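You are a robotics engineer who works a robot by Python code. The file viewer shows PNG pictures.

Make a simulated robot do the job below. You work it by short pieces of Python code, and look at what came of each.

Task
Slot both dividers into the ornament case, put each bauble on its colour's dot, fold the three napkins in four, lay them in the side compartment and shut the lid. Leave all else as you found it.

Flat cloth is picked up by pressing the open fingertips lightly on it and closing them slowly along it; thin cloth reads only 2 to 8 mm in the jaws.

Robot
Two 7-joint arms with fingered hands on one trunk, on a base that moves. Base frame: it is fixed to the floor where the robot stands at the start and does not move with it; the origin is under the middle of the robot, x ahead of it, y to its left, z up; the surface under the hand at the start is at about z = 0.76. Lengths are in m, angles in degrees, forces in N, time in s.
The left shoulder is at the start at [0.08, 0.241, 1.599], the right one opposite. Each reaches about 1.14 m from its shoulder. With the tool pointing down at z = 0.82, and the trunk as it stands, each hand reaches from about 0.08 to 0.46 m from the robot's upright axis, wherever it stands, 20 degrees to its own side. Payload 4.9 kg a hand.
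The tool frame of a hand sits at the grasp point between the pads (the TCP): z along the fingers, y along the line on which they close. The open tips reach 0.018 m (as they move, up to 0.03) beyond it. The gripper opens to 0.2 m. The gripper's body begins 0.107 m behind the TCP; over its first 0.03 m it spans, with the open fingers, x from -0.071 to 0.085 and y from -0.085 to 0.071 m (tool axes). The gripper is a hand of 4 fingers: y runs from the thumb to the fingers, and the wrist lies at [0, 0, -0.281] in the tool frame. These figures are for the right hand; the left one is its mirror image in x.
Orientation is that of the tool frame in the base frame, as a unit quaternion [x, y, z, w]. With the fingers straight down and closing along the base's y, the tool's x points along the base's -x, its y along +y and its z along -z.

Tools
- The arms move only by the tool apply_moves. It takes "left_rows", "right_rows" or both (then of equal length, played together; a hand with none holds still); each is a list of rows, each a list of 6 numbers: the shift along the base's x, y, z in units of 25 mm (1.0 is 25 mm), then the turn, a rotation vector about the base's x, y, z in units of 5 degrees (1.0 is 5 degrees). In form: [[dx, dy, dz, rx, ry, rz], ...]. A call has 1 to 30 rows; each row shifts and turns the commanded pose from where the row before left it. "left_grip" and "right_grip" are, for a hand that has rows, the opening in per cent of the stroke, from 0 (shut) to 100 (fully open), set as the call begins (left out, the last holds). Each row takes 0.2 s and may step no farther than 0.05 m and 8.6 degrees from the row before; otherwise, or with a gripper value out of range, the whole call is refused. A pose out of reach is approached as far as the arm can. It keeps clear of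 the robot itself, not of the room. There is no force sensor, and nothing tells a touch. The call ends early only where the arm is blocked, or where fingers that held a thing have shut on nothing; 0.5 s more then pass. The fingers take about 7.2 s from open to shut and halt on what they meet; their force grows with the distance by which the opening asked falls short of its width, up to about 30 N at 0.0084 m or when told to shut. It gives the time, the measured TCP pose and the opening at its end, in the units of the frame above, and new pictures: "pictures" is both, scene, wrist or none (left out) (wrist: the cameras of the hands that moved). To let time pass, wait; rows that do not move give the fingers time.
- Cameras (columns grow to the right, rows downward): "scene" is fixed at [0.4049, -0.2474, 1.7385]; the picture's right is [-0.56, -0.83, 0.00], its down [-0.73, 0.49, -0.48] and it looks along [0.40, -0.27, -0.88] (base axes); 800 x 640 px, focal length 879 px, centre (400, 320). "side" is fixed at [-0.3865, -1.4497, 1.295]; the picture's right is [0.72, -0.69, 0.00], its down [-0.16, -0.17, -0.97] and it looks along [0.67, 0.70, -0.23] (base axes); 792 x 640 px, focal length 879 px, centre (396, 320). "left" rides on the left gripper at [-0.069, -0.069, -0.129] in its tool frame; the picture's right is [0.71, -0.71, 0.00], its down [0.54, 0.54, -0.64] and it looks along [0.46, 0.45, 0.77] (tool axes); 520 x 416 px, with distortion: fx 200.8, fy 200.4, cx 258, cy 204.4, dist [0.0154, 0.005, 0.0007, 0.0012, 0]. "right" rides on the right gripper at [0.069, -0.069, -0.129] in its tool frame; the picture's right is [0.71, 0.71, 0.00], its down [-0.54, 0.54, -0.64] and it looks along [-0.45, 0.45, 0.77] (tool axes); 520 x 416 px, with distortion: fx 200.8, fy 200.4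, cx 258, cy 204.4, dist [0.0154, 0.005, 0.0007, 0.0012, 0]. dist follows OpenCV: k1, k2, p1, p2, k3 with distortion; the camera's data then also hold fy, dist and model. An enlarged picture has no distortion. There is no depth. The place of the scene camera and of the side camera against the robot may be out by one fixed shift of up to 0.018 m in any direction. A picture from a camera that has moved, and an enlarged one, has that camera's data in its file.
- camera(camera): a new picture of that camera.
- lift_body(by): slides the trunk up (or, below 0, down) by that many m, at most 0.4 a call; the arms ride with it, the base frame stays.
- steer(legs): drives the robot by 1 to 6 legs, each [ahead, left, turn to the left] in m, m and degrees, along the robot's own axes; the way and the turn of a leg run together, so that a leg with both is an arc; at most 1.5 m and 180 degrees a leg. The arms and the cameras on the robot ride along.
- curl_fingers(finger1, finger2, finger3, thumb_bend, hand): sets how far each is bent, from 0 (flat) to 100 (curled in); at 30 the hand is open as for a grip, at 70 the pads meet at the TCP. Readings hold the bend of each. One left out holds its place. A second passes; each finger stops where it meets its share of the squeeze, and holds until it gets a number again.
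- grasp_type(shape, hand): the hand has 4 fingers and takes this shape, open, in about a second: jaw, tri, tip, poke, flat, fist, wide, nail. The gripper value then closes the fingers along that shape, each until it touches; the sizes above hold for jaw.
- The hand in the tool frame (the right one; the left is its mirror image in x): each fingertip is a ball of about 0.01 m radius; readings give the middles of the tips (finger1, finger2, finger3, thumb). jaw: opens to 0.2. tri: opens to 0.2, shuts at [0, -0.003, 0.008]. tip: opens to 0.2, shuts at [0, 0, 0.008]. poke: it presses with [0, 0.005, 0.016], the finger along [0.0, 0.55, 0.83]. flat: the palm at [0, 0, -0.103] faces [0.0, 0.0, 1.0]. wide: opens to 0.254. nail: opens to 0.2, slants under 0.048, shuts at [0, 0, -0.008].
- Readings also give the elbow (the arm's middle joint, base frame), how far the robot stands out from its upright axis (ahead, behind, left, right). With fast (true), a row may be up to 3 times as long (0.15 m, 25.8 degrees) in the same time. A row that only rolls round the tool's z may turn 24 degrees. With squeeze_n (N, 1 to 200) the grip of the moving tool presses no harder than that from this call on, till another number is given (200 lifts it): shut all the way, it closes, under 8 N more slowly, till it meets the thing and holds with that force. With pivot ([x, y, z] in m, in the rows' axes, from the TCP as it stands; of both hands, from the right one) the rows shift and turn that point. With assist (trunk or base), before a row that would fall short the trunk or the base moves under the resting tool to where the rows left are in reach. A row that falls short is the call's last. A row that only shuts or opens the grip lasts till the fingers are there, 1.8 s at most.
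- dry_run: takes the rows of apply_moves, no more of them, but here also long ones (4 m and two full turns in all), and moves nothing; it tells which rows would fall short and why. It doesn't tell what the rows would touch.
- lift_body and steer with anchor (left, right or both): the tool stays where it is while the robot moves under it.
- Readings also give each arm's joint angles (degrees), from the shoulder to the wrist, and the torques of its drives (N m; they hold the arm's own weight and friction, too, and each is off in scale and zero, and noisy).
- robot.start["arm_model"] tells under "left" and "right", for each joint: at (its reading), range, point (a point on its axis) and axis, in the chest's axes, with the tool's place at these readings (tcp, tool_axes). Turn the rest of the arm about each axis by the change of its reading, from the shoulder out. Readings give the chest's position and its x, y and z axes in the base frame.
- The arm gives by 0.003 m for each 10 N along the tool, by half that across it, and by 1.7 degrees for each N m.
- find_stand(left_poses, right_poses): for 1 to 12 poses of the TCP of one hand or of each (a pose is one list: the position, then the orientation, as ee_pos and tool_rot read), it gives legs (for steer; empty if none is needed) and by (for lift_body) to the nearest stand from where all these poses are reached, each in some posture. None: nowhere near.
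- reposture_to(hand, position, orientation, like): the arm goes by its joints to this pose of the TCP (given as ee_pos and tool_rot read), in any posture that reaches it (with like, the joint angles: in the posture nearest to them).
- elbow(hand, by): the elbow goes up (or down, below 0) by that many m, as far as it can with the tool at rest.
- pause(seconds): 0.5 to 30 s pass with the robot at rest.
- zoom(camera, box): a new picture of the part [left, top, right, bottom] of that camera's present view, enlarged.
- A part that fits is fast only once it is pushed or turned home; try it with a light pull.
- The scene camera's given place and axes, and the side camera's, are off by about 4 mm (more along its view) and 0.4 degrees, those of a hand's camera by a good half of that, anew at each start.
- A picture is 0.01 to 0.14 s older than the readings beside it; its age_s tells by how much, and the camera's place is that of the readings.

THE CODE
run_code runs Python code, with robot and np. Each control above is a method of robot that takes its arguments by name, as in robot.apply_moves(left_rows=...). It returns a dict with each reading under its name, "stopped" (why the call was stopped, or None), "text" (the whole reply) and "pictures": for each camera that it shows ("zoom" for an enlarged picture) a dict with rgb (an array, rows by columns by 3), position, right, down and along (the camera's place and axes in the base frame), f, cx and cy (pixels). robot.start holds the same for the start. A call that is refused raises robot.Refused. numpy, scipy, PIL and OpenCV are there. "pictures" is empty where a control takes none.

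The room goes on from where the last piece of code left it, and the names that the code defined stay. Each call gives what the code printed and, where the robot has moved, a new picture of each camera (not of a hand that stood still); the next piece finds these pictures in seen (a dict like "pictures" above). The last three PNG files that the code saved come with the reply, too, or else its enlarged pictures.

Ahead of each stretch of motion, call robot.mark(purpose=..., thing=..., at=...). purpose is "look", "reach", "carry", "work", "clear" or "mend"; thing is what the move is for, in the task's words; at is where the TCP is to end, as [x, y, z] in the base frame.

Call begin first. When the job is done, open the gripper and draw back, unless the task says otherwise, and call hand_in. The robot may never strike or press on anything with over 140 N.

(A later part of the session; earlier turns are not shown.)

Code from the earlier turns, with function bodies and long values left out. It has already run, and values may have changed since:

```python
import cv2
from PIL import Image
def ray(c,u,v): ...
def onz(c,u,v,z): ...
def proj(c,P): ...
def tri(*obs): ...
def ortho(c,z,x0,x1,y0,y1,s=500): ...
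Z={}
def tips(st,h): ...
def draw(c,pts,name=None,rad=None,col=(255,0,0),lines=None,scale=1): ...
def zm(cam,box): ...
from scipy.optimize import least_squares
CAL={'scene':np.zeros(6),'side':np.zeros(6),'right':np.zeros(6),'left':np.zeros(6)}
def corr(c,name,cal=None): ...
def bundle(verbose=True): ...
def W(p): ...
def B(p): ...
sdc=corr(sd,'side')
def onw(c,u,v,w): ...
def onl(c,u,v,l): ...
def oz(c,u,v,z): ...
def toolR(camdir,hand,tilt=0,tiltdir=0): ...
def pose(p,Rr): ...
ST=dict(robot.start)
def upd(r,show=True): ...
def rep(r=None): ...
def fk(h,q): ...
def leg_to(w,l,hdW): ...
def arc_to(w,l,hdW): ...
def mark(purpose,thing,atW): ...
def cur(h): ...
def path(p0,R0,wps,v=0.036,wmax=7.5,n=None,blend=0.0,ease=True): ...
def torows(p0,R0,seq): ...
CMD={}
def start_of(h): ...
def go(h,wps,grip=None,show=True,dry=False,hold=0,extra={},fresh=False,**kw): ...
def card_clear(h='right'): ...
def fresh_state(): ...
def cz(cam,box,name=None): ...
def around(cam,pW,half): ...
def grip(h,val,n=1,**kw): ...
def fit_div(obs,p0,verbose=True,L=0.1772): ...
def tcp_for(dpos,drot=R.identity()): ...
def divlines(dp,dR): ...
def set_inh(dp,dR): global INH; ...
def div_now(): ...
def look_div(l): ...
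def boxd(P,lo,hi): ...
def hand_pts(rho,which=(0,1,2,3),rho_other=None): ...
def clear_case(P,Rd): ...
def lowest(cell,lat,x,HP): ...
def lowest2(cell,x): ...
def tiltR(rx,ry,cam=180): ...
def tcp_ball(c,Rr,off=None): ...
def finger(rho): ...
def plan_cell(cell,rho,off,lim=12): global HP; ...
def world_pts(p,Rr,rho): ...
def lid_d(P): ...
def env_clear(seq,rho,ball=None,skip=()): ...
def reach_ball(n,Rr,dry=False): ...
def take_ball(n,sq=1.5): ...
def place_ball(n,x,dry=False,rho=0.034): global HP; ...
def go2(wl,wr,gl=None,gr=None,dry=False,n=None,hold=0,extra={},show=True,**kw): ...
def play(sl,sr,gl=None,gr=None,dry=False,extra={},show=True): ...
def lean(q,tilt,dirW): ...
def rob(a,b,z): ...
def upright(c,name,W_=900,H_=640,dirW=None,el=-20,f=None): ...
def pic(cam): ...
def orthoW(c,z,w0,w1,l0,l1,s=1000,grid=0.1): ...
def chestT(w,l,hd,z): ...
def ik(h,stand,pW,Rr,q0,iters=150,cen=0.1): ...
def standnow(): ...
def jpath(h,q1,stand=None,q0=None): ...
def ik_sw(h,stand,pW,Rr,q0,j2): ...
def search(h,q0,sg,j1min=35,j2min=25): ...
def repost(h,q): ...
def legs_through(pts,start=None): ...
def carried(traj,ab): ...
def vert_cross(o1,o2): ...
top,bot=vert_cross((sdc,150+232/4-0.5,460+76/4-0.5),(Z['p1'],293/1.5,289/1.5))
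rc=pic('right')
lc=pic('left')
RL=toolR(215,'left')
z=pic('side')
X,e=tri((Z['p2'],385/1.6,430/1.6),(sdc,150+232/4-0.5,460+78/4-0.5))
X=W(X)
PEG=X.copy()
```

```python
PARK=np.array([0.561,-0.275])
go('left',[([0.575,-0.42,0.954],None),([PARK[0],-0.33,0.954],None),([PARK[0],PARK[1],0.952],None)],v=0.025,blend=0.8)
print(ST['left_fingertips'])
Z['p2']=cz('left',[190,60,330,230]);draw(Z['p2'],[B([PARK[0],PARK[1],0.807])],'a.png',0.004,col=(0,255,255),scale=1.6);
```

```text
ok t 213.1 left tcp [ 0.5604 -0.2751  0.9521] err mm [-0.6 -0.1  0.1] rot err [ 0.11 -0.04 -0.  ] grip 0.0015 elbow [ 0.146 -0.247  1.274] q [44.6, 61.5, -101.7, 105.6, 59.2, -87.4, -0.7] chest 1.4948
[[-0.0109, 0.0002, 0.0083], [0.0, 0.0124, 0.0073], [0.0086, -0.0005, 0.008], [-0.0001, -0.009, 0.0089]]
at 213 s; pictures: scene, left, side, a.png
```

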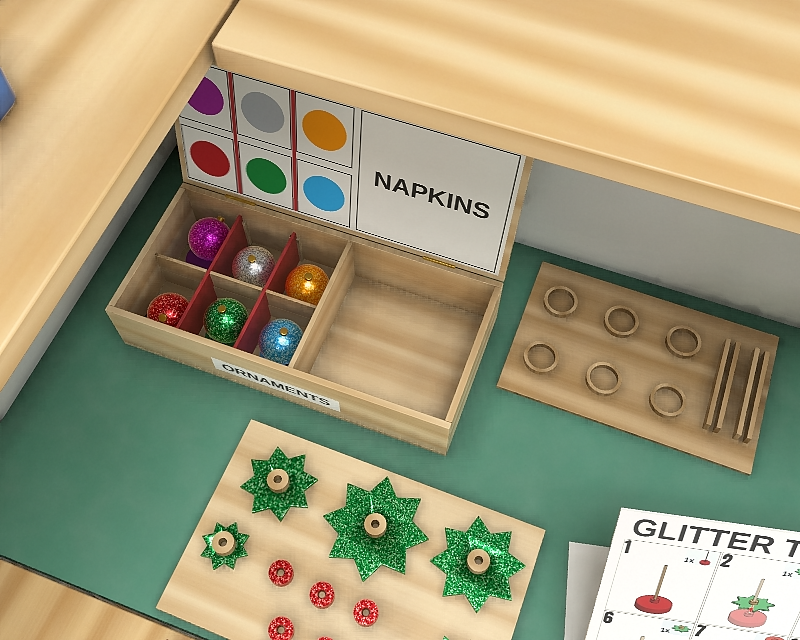

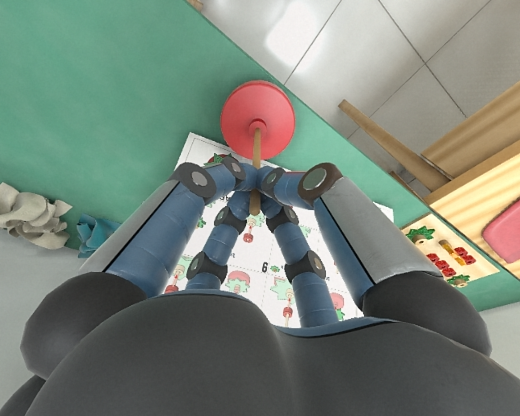

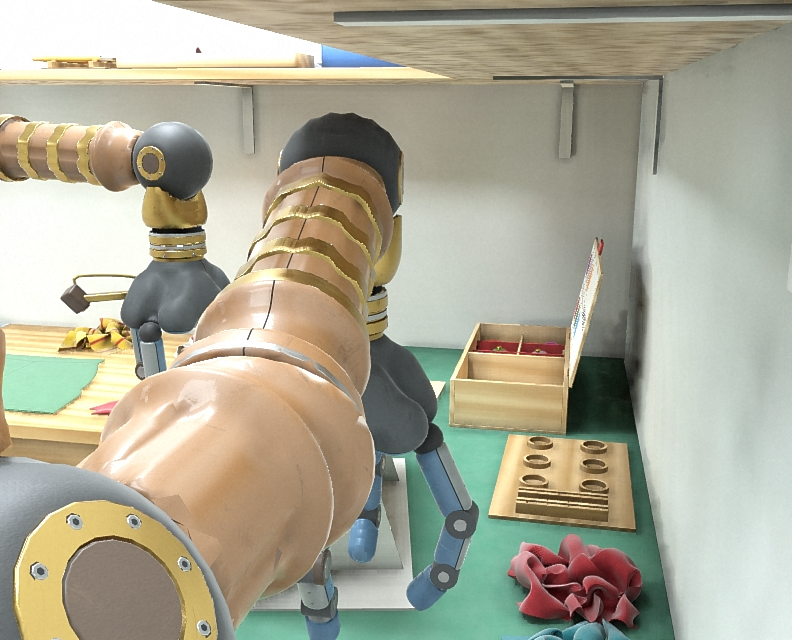

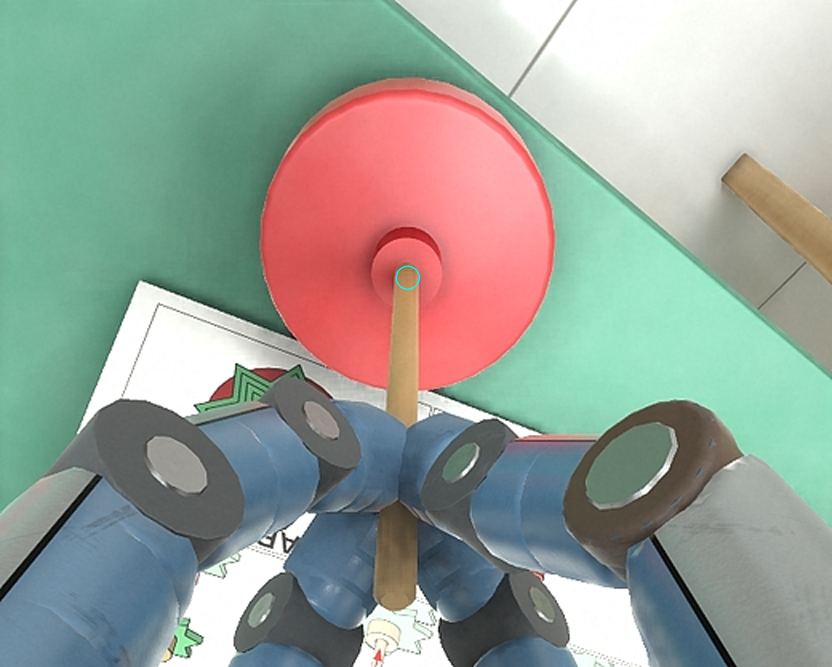

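```python
go('left',[([PARK[0],PARK[1],0.939],None)],v=0.006)
mark('clear','tree stand (to clear room for folding)',[PARK[0],PARK[1],0.99])
grip('left',25)
go('left',[([PARK[0],PARK[1],0.992],None)],v=0.025)
mark('reach','cream napkin',[0.953,-0.595,0.779])
go2([([0.60,-0.36,0.992],None),([0.70,-0.49,0.93],None)],[([0.95,-0.82,0.93],toolR(265,'right'))],v=0.04,blend=0.7,gr=25)
r=upd(robot.lift_body(by=-0.1,anchor='both'));CMD.clear()
RLc=toolR(185,'left')
go('left',[([0.88,-0.58,0.88],RLc),([0.945,-0.595,0.845],None)],v=0.04,blend=0.7,dry=True)
```

```text
ok t 214.4 left tcp [ 0.5606 -0.2748  0.94  ] err mm [-0.4  0.2  1. ] rot err [ 0.11 -0.04 -0.  ] grip 0.001 elbow [ 0.146 -0.251  1.268] q [44.6, 60.7, -102.3, 104.5, 58.3, -86.6, -1.1] chest 1.4948
None t 216.0 tcp [ 0.5606 -0.2747  0.9392] grip 0.0495 [60.0, 60.0, 60.0, 60.0] [[-0.0349, -0.0001, 0.0078], [0.0001, 0.0348, 0.0085], [0.0343, 0.0003, 0.0082], [-0.0005, -0.0359, 0.0083]]
ok t 217.2 left tcp [ 0.5601 -0.2744  0.9917] err mm [-0.9  0.6 -0.3] rot err [ 0.11 -0.04 -0.  ] grip 0.0498 elbow [ 0.144 -0.239  1.29 ] q [44.6, 63.6, -99.0, 108.5, 61.9, -90.4, 0.6] chest 1.495
ok t 220.0 chest 1.4938
  left tcp [ 0.6992 -0.4903  0.9302] err mm [-0.8 -0.3  0.2] rot 0.2 grip 0.0498 elbow [ 0.324 -0.306  1.232] q [16.5, 54.8, -97.1, 101.1, 53.9, -90.6, 21.4]
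  right tcp [ 0.9496 -0.8196  0.9299] err mm [-0.4  0.4 -0.1] rot 0.3 grip 0.0503 elbow [ 0.894 -1.198  1.378] q [100.8, 78.1, -124.9, 123.6, 58.9, -69.5, -42.2]
t 222.0 base W [ 0.328 -0.838] hd 55.1 chest z 1.3964
left tcp [ 0.6994 -0.49    0.9309] grip 0.0498 elbow [ 0.337 -0.286  1.171] q [15.7, 59.8, -90.4, 108.1, 60.6, -98.6, 25.0]
right tcp [ 0.95   -0.8195  0.9307] grip 0.0503 elbow [ 0.897 -1.212  1.342] q [102.2, 85.3, -116.1, 131.5, 68.4, -74.1, -41.2]
9 every row is in reach
left fingertips at the last pose, as now bent (base frame): [[0.019, -1.112, 0.836], [0.051, -1.15, 0.836], [0.089, -1.119, 0.836], [0.057, -1.081, 0.836]]
at 222 s; pictures: scene, right, left, side
```

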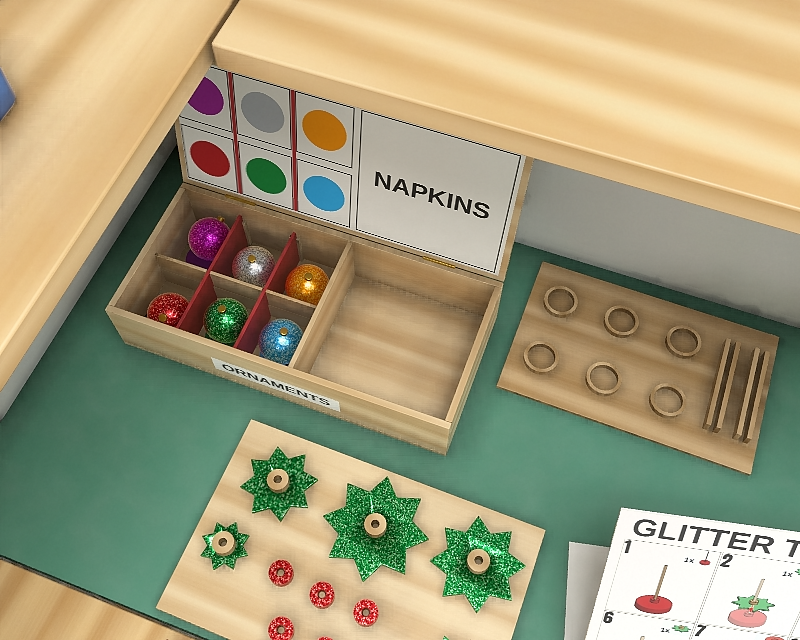

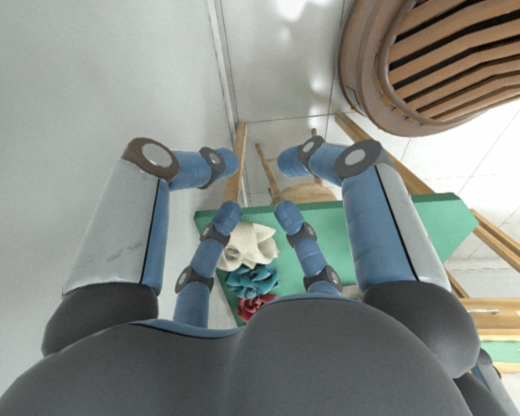

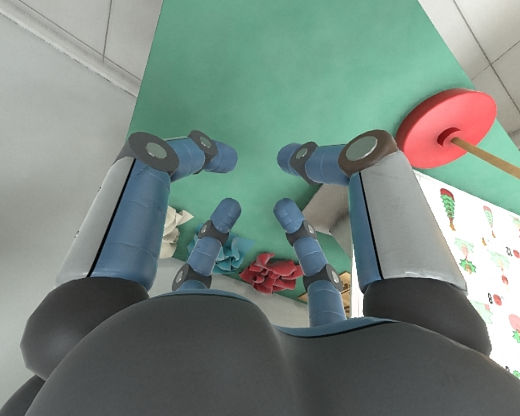

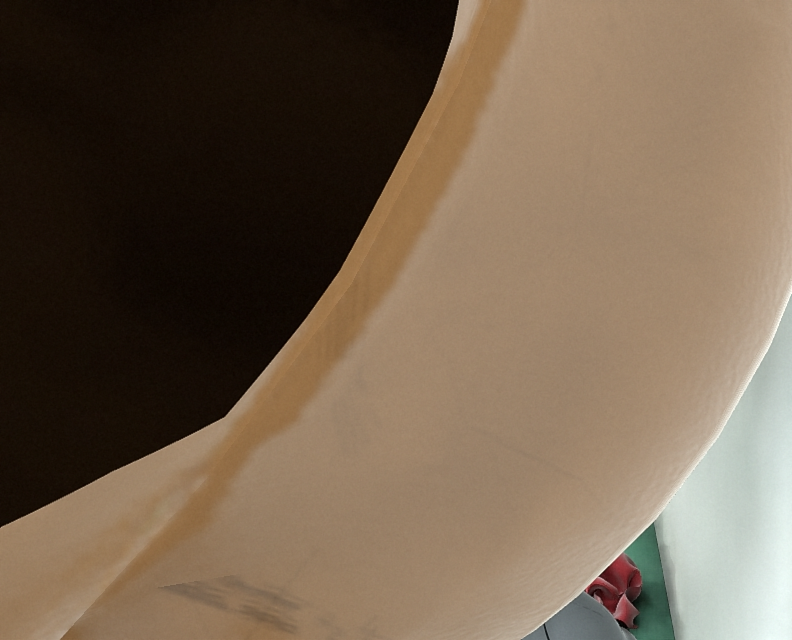

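```python
go('left',[([0.88,-0.58,0.88],RLc),([0.94,-0.595,0.84],None)],v=0.04,blend=0.7)
def view(cam,box,name,pts=(),rad=None,scale=1.6,lines=None):
    c=cz(cam,box);draw(c,[B(p) for p in pts],name,rad,col=(255,0,0),scale=scale,lines=[[B(p) for p in L] for L in lines] if lines else None)
    d=dict(c);d['f']=c['f']*scale;d['cx']=(c['cx']+0.5)*scale-0.5;d['cy']=(c['cy']+0.5)*scale-0.5;d['rgb']=cv2.resize(c['rgb'],None,fx=scale,fy=scale,interpolation=cv2.INTER_CUBIC);return d
VL=view('left',[190,110,330,240],'a.png',[[0.9325,-0.5954,0.763],[0.9338,-0.4919,0.763]])
VR=view('right',[205,200,305,280],'b.png',[[0.9325,-0.5954,0.763],[0.9338,-0.4919,0.763]])
```

```text
ok t 224.3 left tcp [ 0.9393 -0.5947  0.8387] err mm [-0.7  0.3 -1.3] rot err [-0.15  0.55 -0.01] grip 0.0498 elbow [ 0.55  -0.476  1.214] q [-26.3, 65.6, -83.5, 50.7, 67.2, -79.7, -17.5] chest 1.3941
at 224 s; pictures: scene, left, side, a.png, b.png
```

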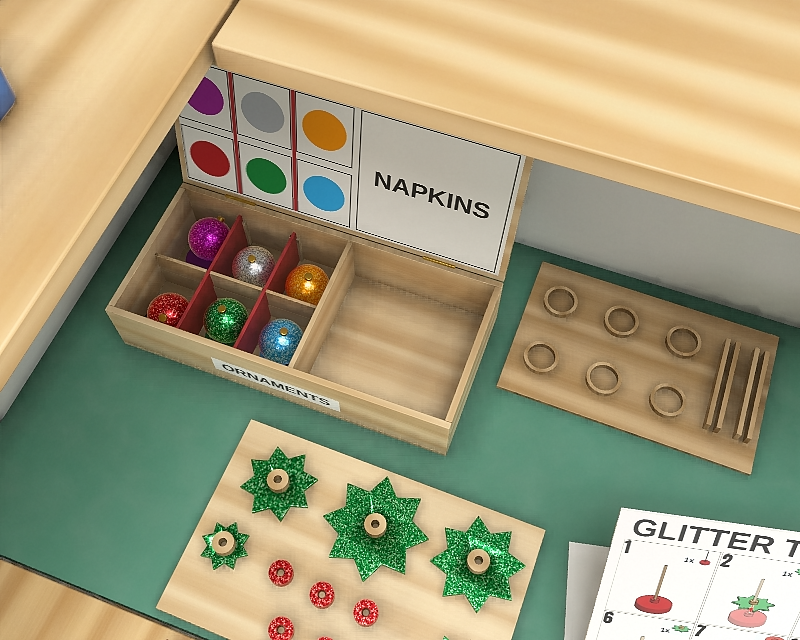

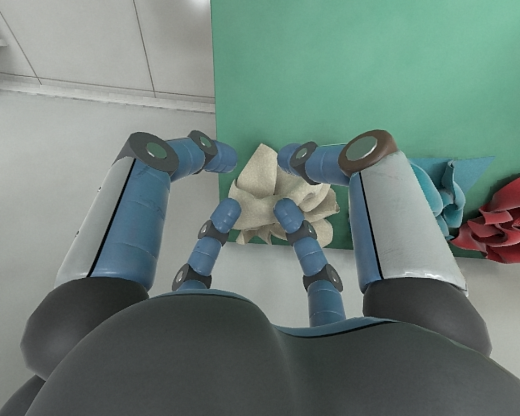

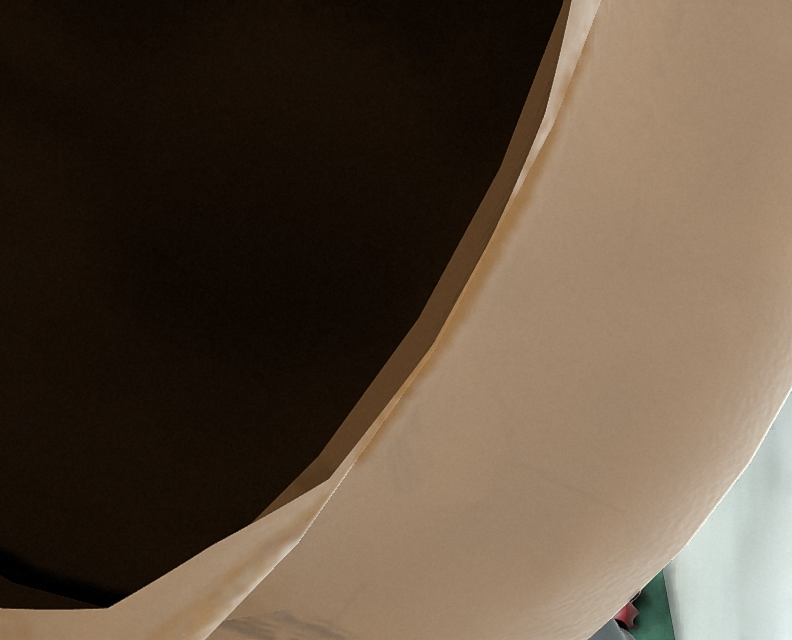

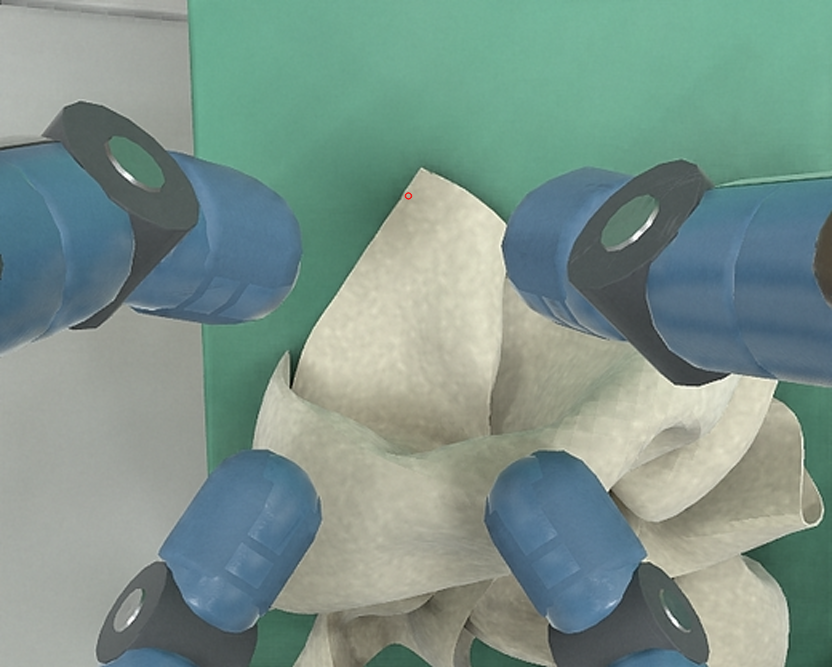

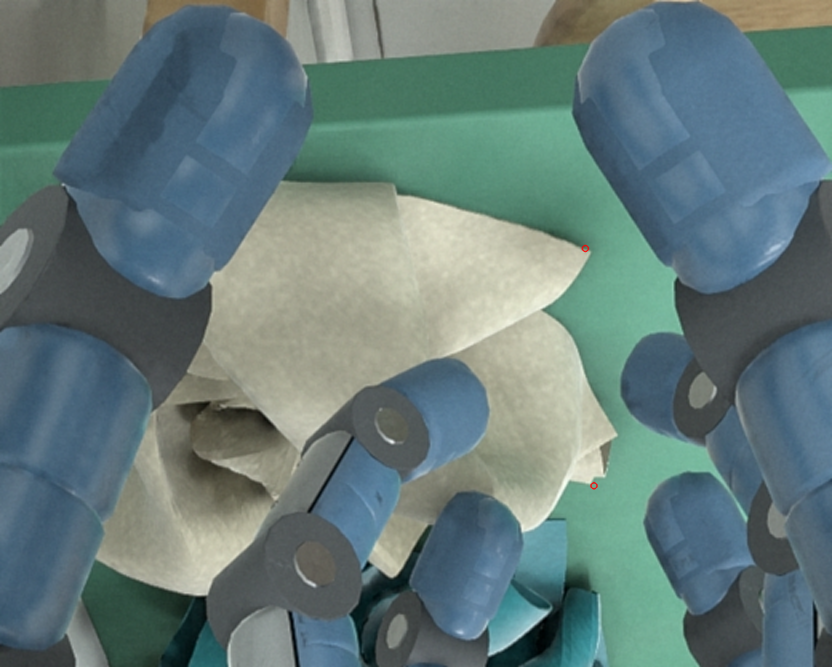

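```python
TL=W(tips(ST,'left'));print(TL,W(tri((VL,421,168),(VR,590,250))[0]))
LOBS=[(VL,[0.9315,-0.5950,0.763],421,168,2.5)]
zl=cz('left',[0,0,520,416])
# earlier left views kept: card corner seen from the parking place
LOBS.append((Z['p2'],[0.643,-0.3505,0.764],140/1.6,281/1.6,1.5))
LOBS.append((lc,[0.643,-0.3505,0.764],223,166,1.0))
LOBS.append((lc,[0.5772,-0.6410,0.761],82.5,41.5,1.0))
draw(VL,B(TL),'a.png',0.0102,col=(255,255,0));
```

```text
[[ 0.9167 -0.6214  0.8312]
 [ 0.966  -0.617   0.83  ]
 [ 0.9615 -0.5686  0.8302]
 [ 0.9114 -0.572   0.8306]] [ 0.9296 -0.5924  0.7596]
at 224 s; pictures: a.png
```

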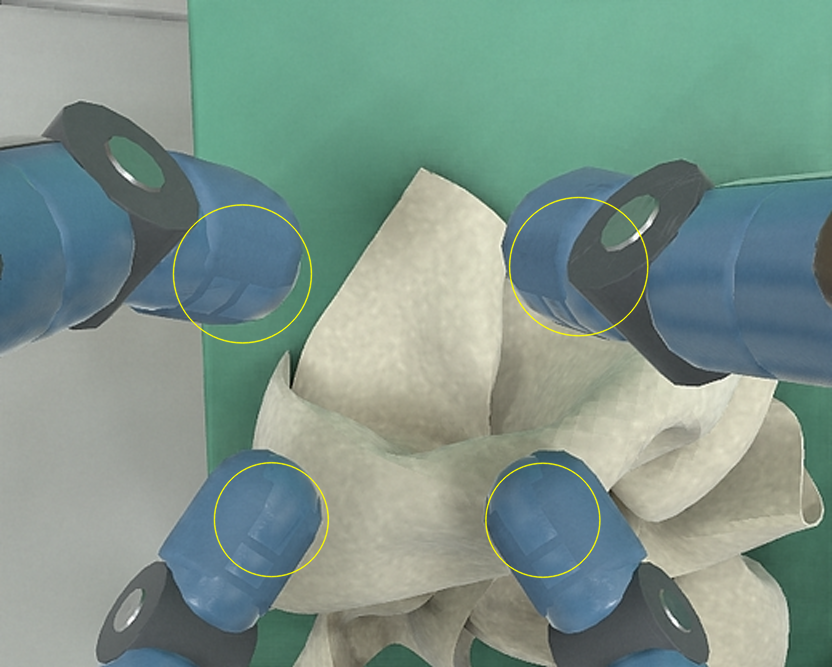

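```python
for t,(u,v) in zip(TL,[(233,255),(263,508),(541,509),(572,249)]): LOBS.append((VL,t,u,v,5))
def resL(x):
    cal={'left':x};r=[x[:3]/0.0025,x[3:]/np.radians(0.3)]
    for c,p,u,v,s in LOBS: r.append((proj(corr(c,'left',cal),B(p))-[u,v])/s)
    return np.concatenate(r)
s=least_squares(resL,np.zeros(6),x_scale=0.01);CAL['left']=s.x;print(s.x[:3],np.degrees(s.x[3:]),resL(s.x).round(1))
print('B',oz(corr(VL,'left'),421,168,.763))
```

```text
[0.001  0.0014 0.0032] [-0.4125 -0.3139 -0.2438] [ 0.4  0.5  1.3 -1.4 -1.  -0.8 -3.3  1.7 -0.1  1.6  1.  -0.5  0.3 -1.2  1.  -0.8  1.1 -0.8  0.7 -0.6  2.  -0.8]
B [ 0.9304 -0.5934  0.763 ]
at 224 s; pictures: none, as the robot has not moved
```

```python
mark('reach','cream napkin',[0.945,-0.595,0.779])
RLc2=lean(toolR(180,'left'),0.0,0)
go('left',[([0.9455,-0.595,0.80],RLc2),([0.9455,-0.595,0.7795],None)],grip=15,v=0.014,blend=0.5)
print(ST['left_fingertips'],ST['left_joint torques'])
VL=view('left',[205,130,315,240],'a.png')
VR=view('right',[205,200,305,280],'b.png')
```

```text
ok t 226.0 left tcp [ 0.9471 -0.595   0.78  ] err mm [ 1.6 -0.   0.5] rot err [ 0.07  0.09 -0.06] grip 0.0295 elbow [ 0.557 -0.519  1.196] q [-32.3, 62.9, -82.2, 38.2, 66.7, -73.4, -28.3] chest 1.3942
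[[-0.024, 0.0002, 0.008], [0.0004, 0.0245, 0.008], [0.0231, 0.0004, 0.0064], [-0.0003, -0.0254, 0.0081]] [-1.09, 34.7, 8.64, 3.42, 0.24, -0.12, -0.03]
at 226 s; pictures: scene, left, side, a.png, b.png
```

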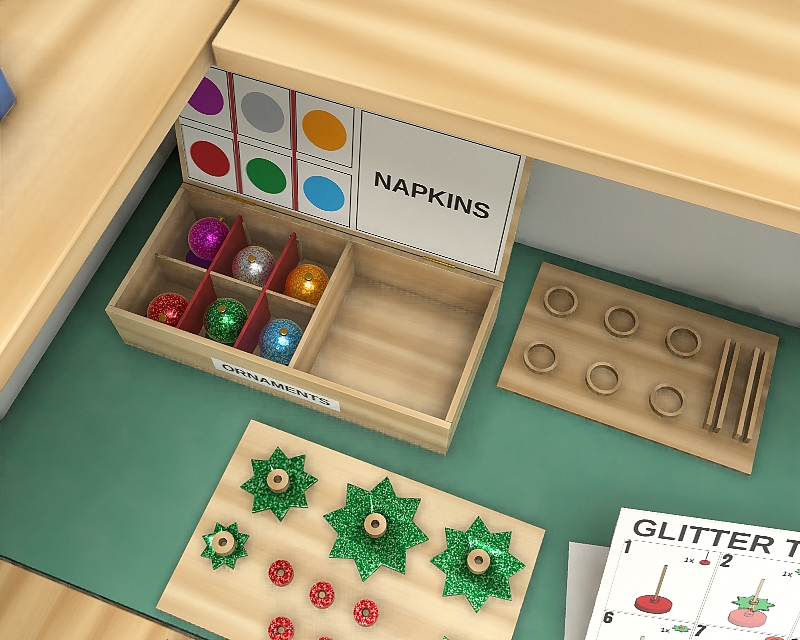

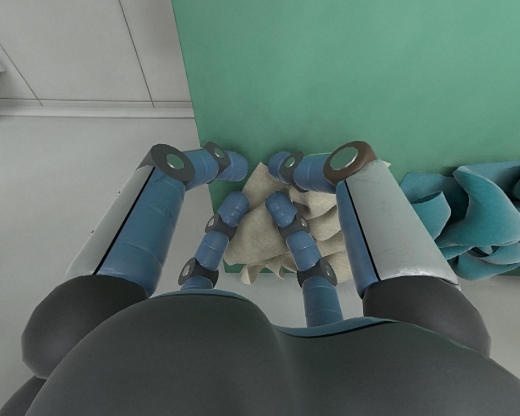

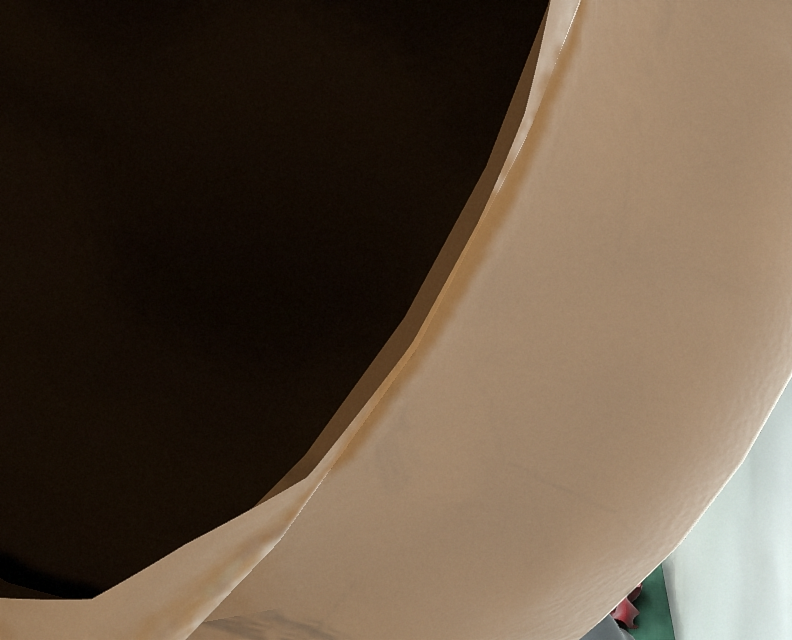

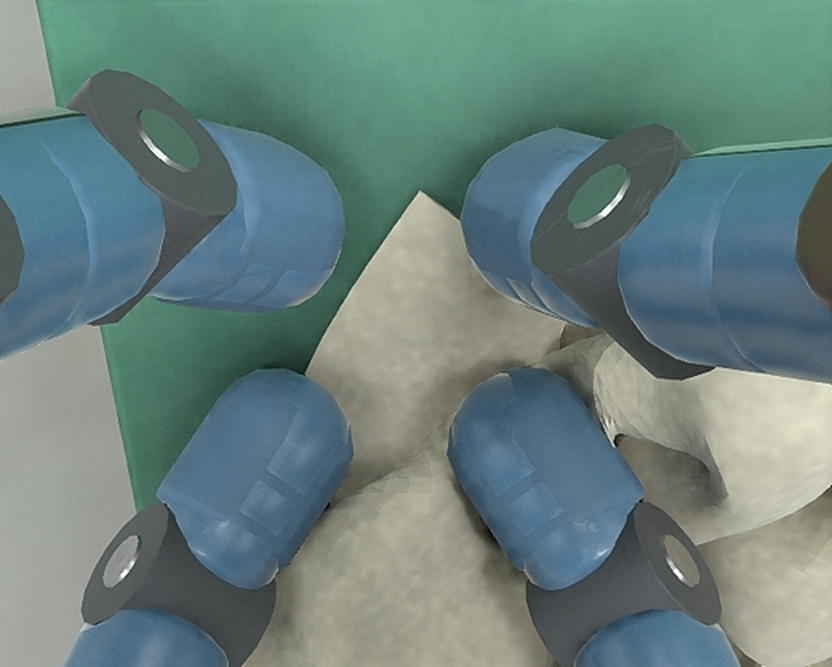

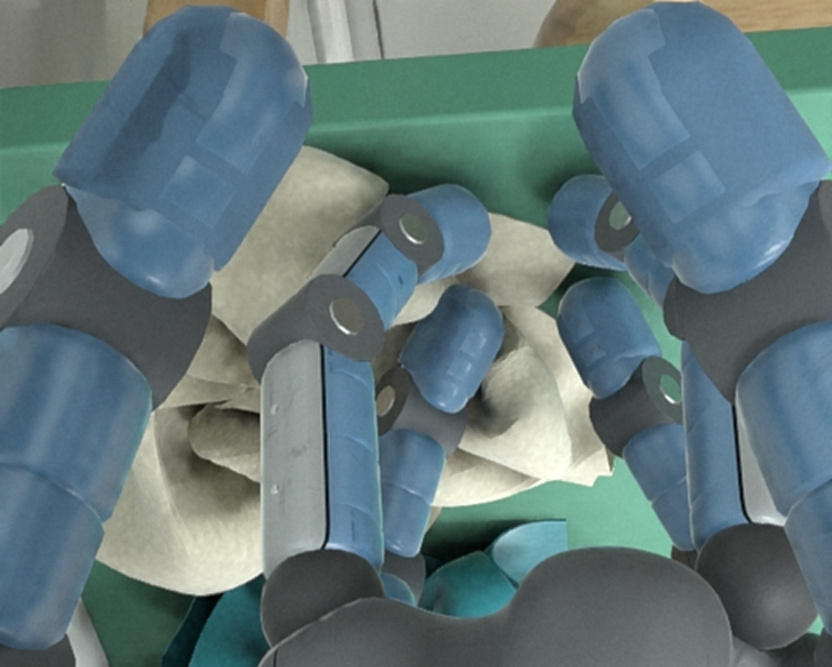

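```python
go('left',[([0.943,-0.596,0.786],None),([0.936,-0.598,0.784],None),([0.936,-0.598,0.7772],None)],v=0.006)
print(ST['left_fingertips'],ST['left_joint torques'])
VL=view('left',[205,130,315,240],'a.png')
grip('left',0,squeeze_n=7)
VL=view('left',[205,130,315,240],'b.png')
VR=view('right',[205,200,305,280],'c.png')
```

```text
ok t 227.4 left tcp [ 0.9378 -0.5981  0.7793] err mm [ 1.8 -0.1  2.1] rot err [ 0.16  0.01 -0.18] grip 0.0297 elbow [ 0.549 -0.506  1.19 ] q [-30.1, 62.2, -82.8, 42.6, 65.4, -74.2, -25.9] chest 1.3943
[[-0.024, 0.0002, 0.008], [0.0004, 0.0245, 0.008], [0.0231, 0.0004, 0.0064], [-0.0003, -0.0254, 0.0081]] [-1.57, 32.15, 8.37, 2.16, 0.38, -0.3, -0.14]
None t 228.9 tcp [ 0.9375 -0.5976  0.783 ] grip 0.0 [67.0, 68.0, 67.0, 72.0] [[-0.0084, 0.0019, 0.0121], [0.0024, 0.013, 0.0093], [0.016, 0.0, 0.0085], [0.0003, -0.0094, 0.0131]]
at 229 s; pictures: scene, left, side, a.png, b.png, c.png
```

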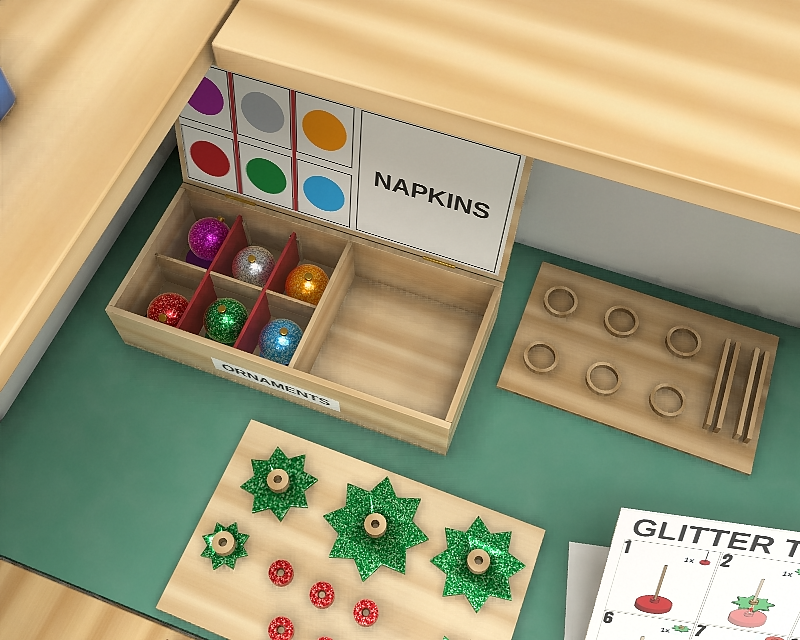

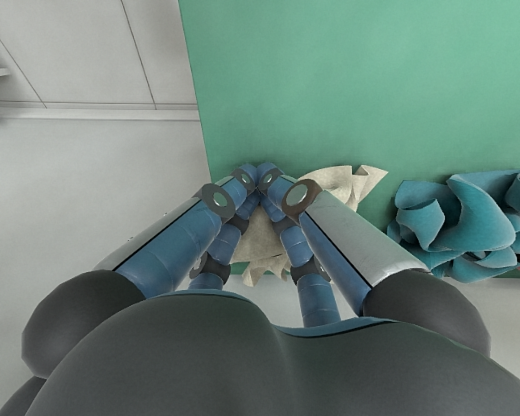

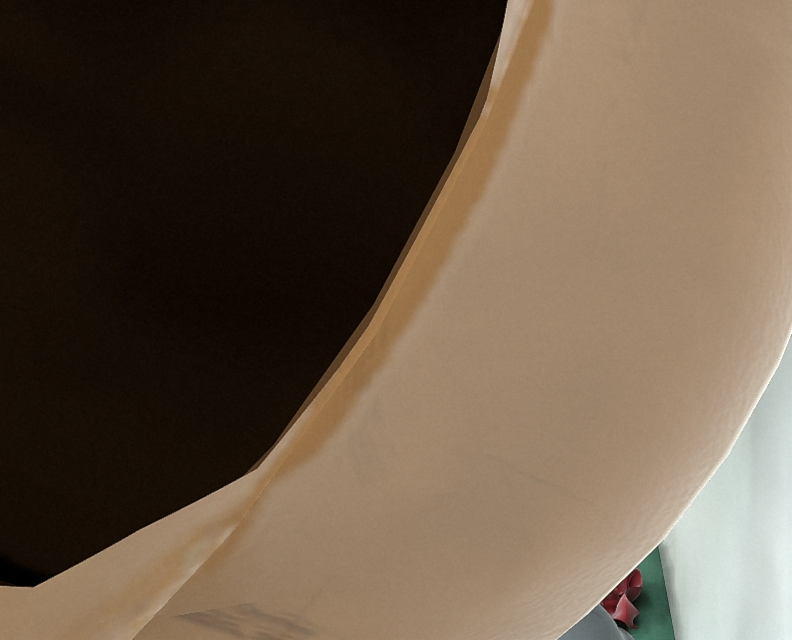

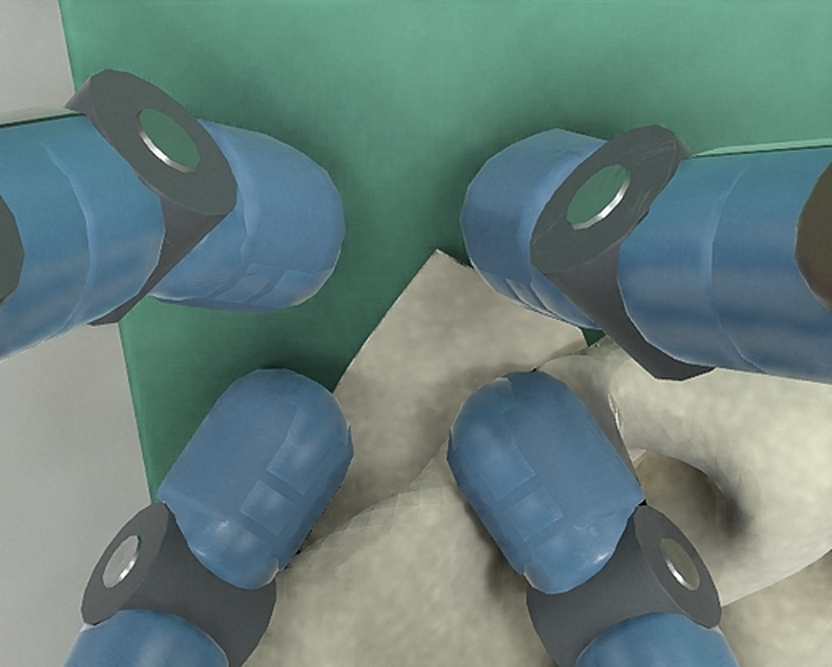

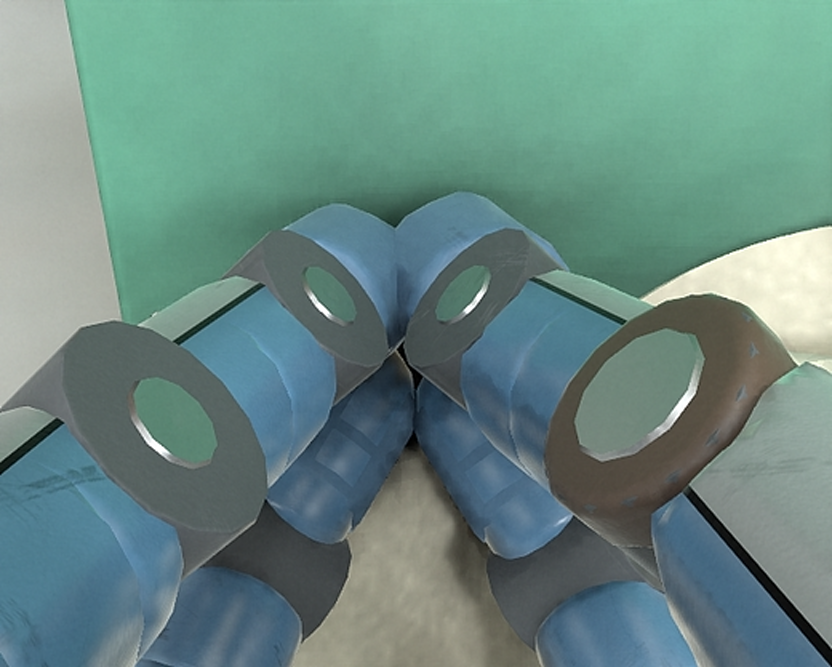

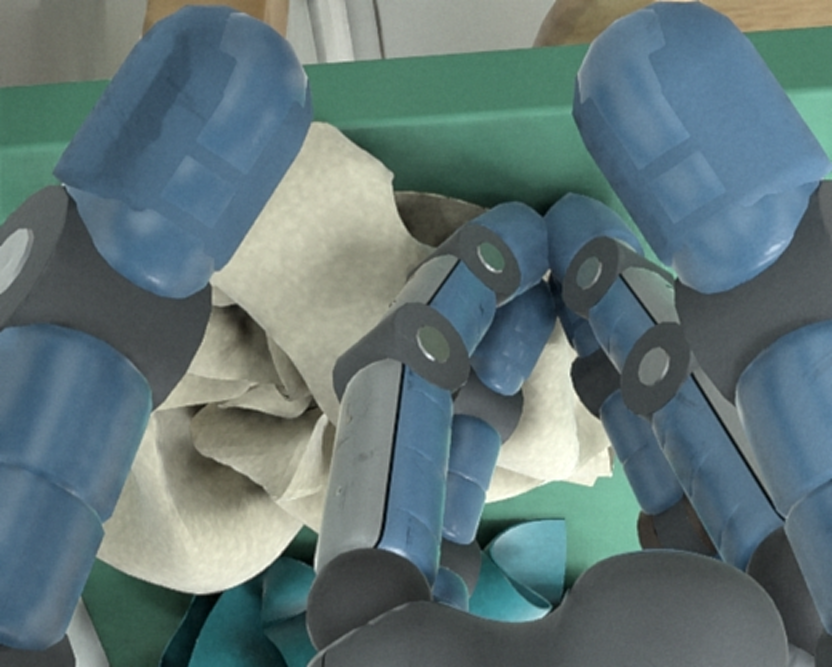

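```python
mark('work','cream napkin',[0.62,-0.58,0.80])
go('left',[([0.93,-0.598,0.795],None),([0.895,-0.595,0.815],None)],v=0.012,blend=0.5,grip=0,extra=dict(squeeze_n=200))
print(ST['left_fingertips'])
VL=view('left',[170,120,350,290],'a.png')
VR=view('right',[205,200,335,304],'b.png')
```

```text
ok t 230.6 left tcp [ 0.8952 -0.5956  0.8135] err mm [ 0.2 -0.6 -1.5] rot err [-0.01  0.16 -0.18] grip 0.0 elbow [ 0.517 -0.44   1.187] q [-19.4, 62.0, -86.7, 62.3, 63.5, -79.9, -17.1] chest 1.3942
[[-0.01, 0.0026, 0.0101], [0.0013, 0.0098, 0.0099], [0.0113, -0.0016, 0.0064], [0.0001, -0.0091, 0.0091]]
at 231 s; pictures: scene, left, side, a.png, b.png
```

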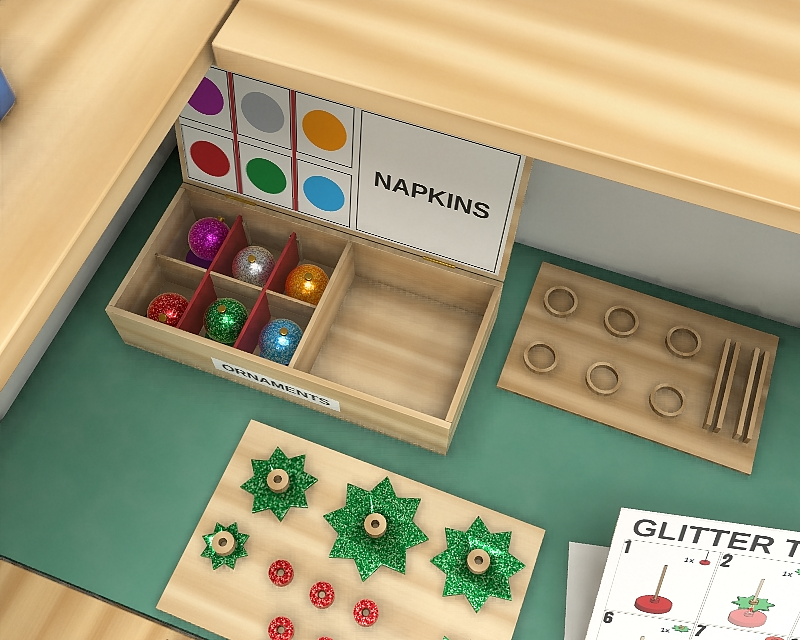

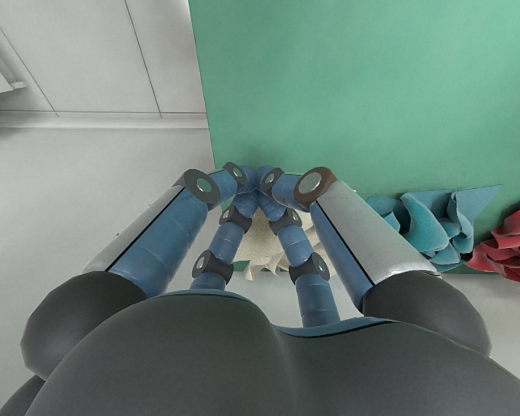

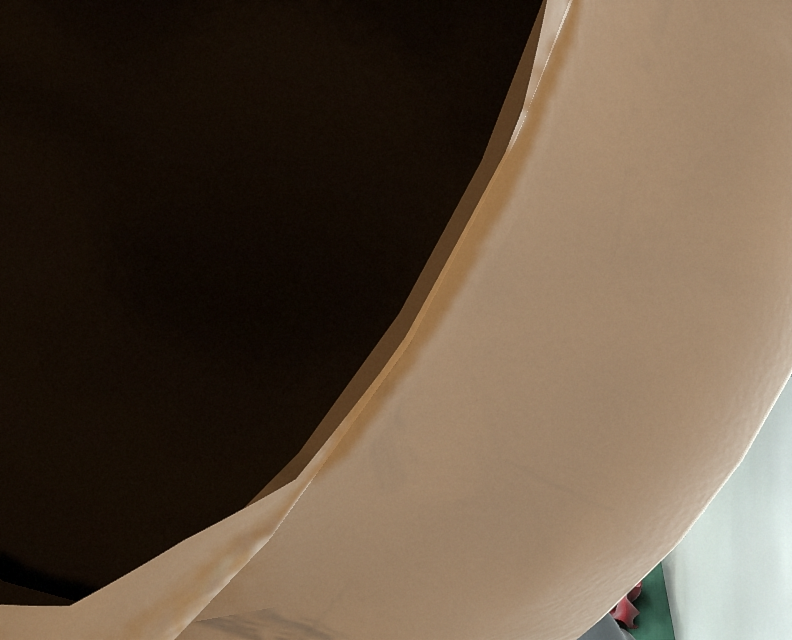

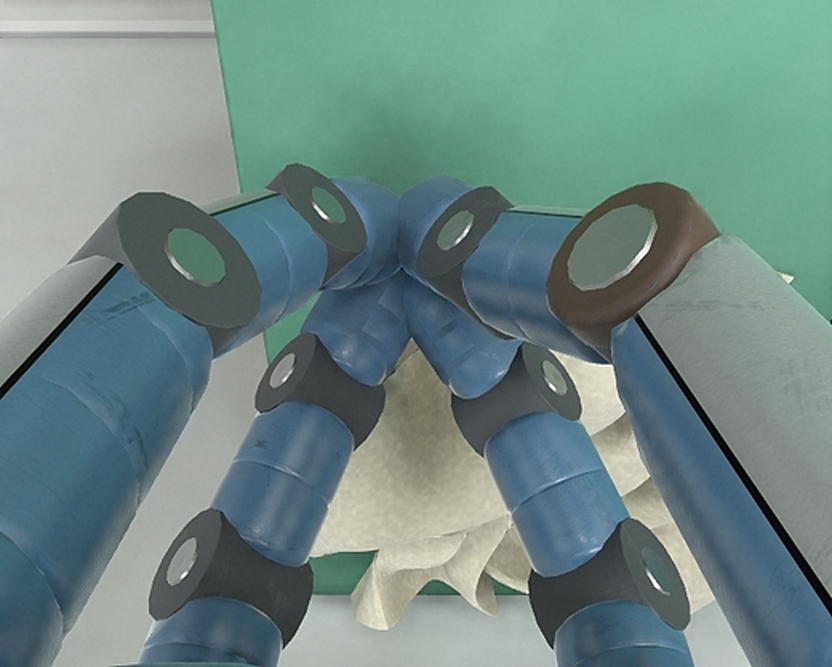

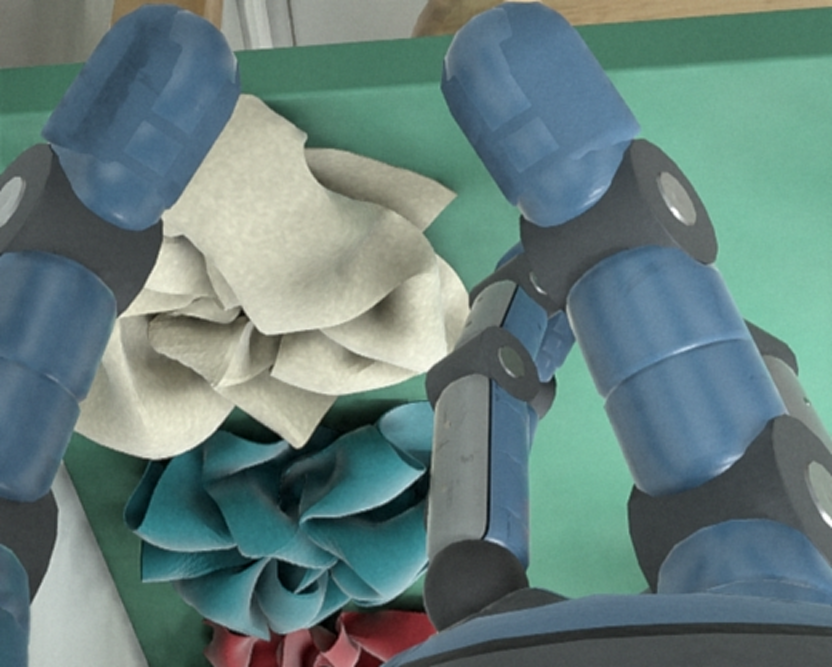

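```python
for n,(u,v,z) in dict(B=(457,195,.763),Bedge=(420,232,.763),Bedge2=(310,148,.763),C=(305,135,.765),domeE=(400,212,.77),pt=(262,333,.80),pt2=(298,447,.763)).items(): print(n,oz(VR,u,v,z))
Image.fromarray(orthoW(VR,0.763,0.88,1.1,-0.68,-0.42,3000,0.02)).save('a.png')
```

```text
B [ 0.9307 -0.5942  0.763 ]
Bedge [ 0.9441 -0.5767  0.763 ]
Bedge2 [ 0.9776 -0.6212  0.763 ]
C [ 0.9783 -0.6292  0.765 ]
domeE [ 0.9502 -0.5954  0.77  ]
pt [ 0.998  -0.5746  0.8   ]
pt2 [ 1.0013 -0.4489  0.763 ]
at 231 s; pictures: a.png
```

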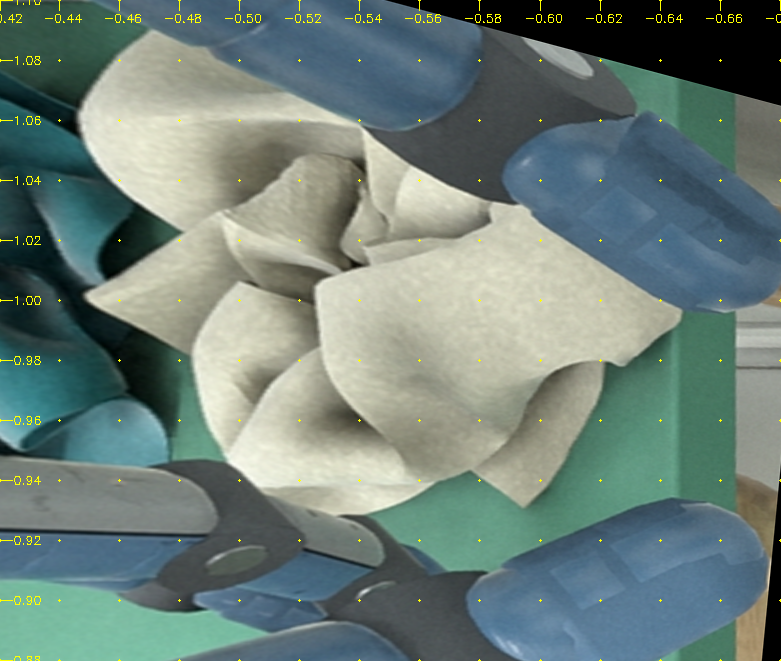

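```python
Rt=lean(toolR(180,'left'),8,0)
mark('work','cream napkin',[0.86,-0.59,0.779])
go('left',[([0.945,-0.599,0.795],Rt),([0.9485,-0.599,0.7795],None)],v=0.014,blend=0.4)
print(W(tips(ST,'left')),ST['left_joint torques'])
VR=view('right',[205,200,335,304],'a.png')
go('left',[([0.90,-0.597,0.7795],None)],v=0.008)
print(W(tips(ST,'left')),ST['left_joint torques'])
VR=view('right',[205,200,335,304],'b.png')
VL=view('left',[170,120,350,290],'c.png')
```

```text
ok t 232.3 left tcp [ 0.9475 -0.6009  0.7838] err mm [-1.  -1.9  4.3] rot err [-0.54  0.38 -0.23] grip 0.0 elbow [ 0.53  -0.471  1.181] q [-24.3, 61.1, -85.8, 52.8, 61.2, -68.7, -20.4] chest 1.3947
[[ 0.9436 -0.608   0.7712]
 [ 0.9559 -0.6058  0.7731]
 [ 0.9557 -0.5926  0.78  ]
 [ 0.9433 -0.5961  0.7738]] [0.15, 31.18, 8.94, 0.67, -0.85, 0.43, -0.08]
ok t 234.4 left tcp [ 0.9016 -0.598   0.7803] err mm [ 1.6 -1.   0.8] rot err [-0.51  0.06 -0.23] grip 0.002 elbow [ 0.492 -0.427  1.161] q [-15.7, 58.4, -89.0, 66.7, 56.3, -71.4, -14.2] chest 1.3944
[[ 0.8979 -0.6075  0.7705]
 [ 0.9126 -0.6033  0.7726]
 [ 0.9114 -0.5876  0.7749]
 [ 0.8965 -0.5918  0.7725]] [-0.61, 29.31, 11.29, 3.4, 0.03, -0.82, -0.13]
at 234 s; pictures: scene, left, side, a.png, b.png, c.png
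```

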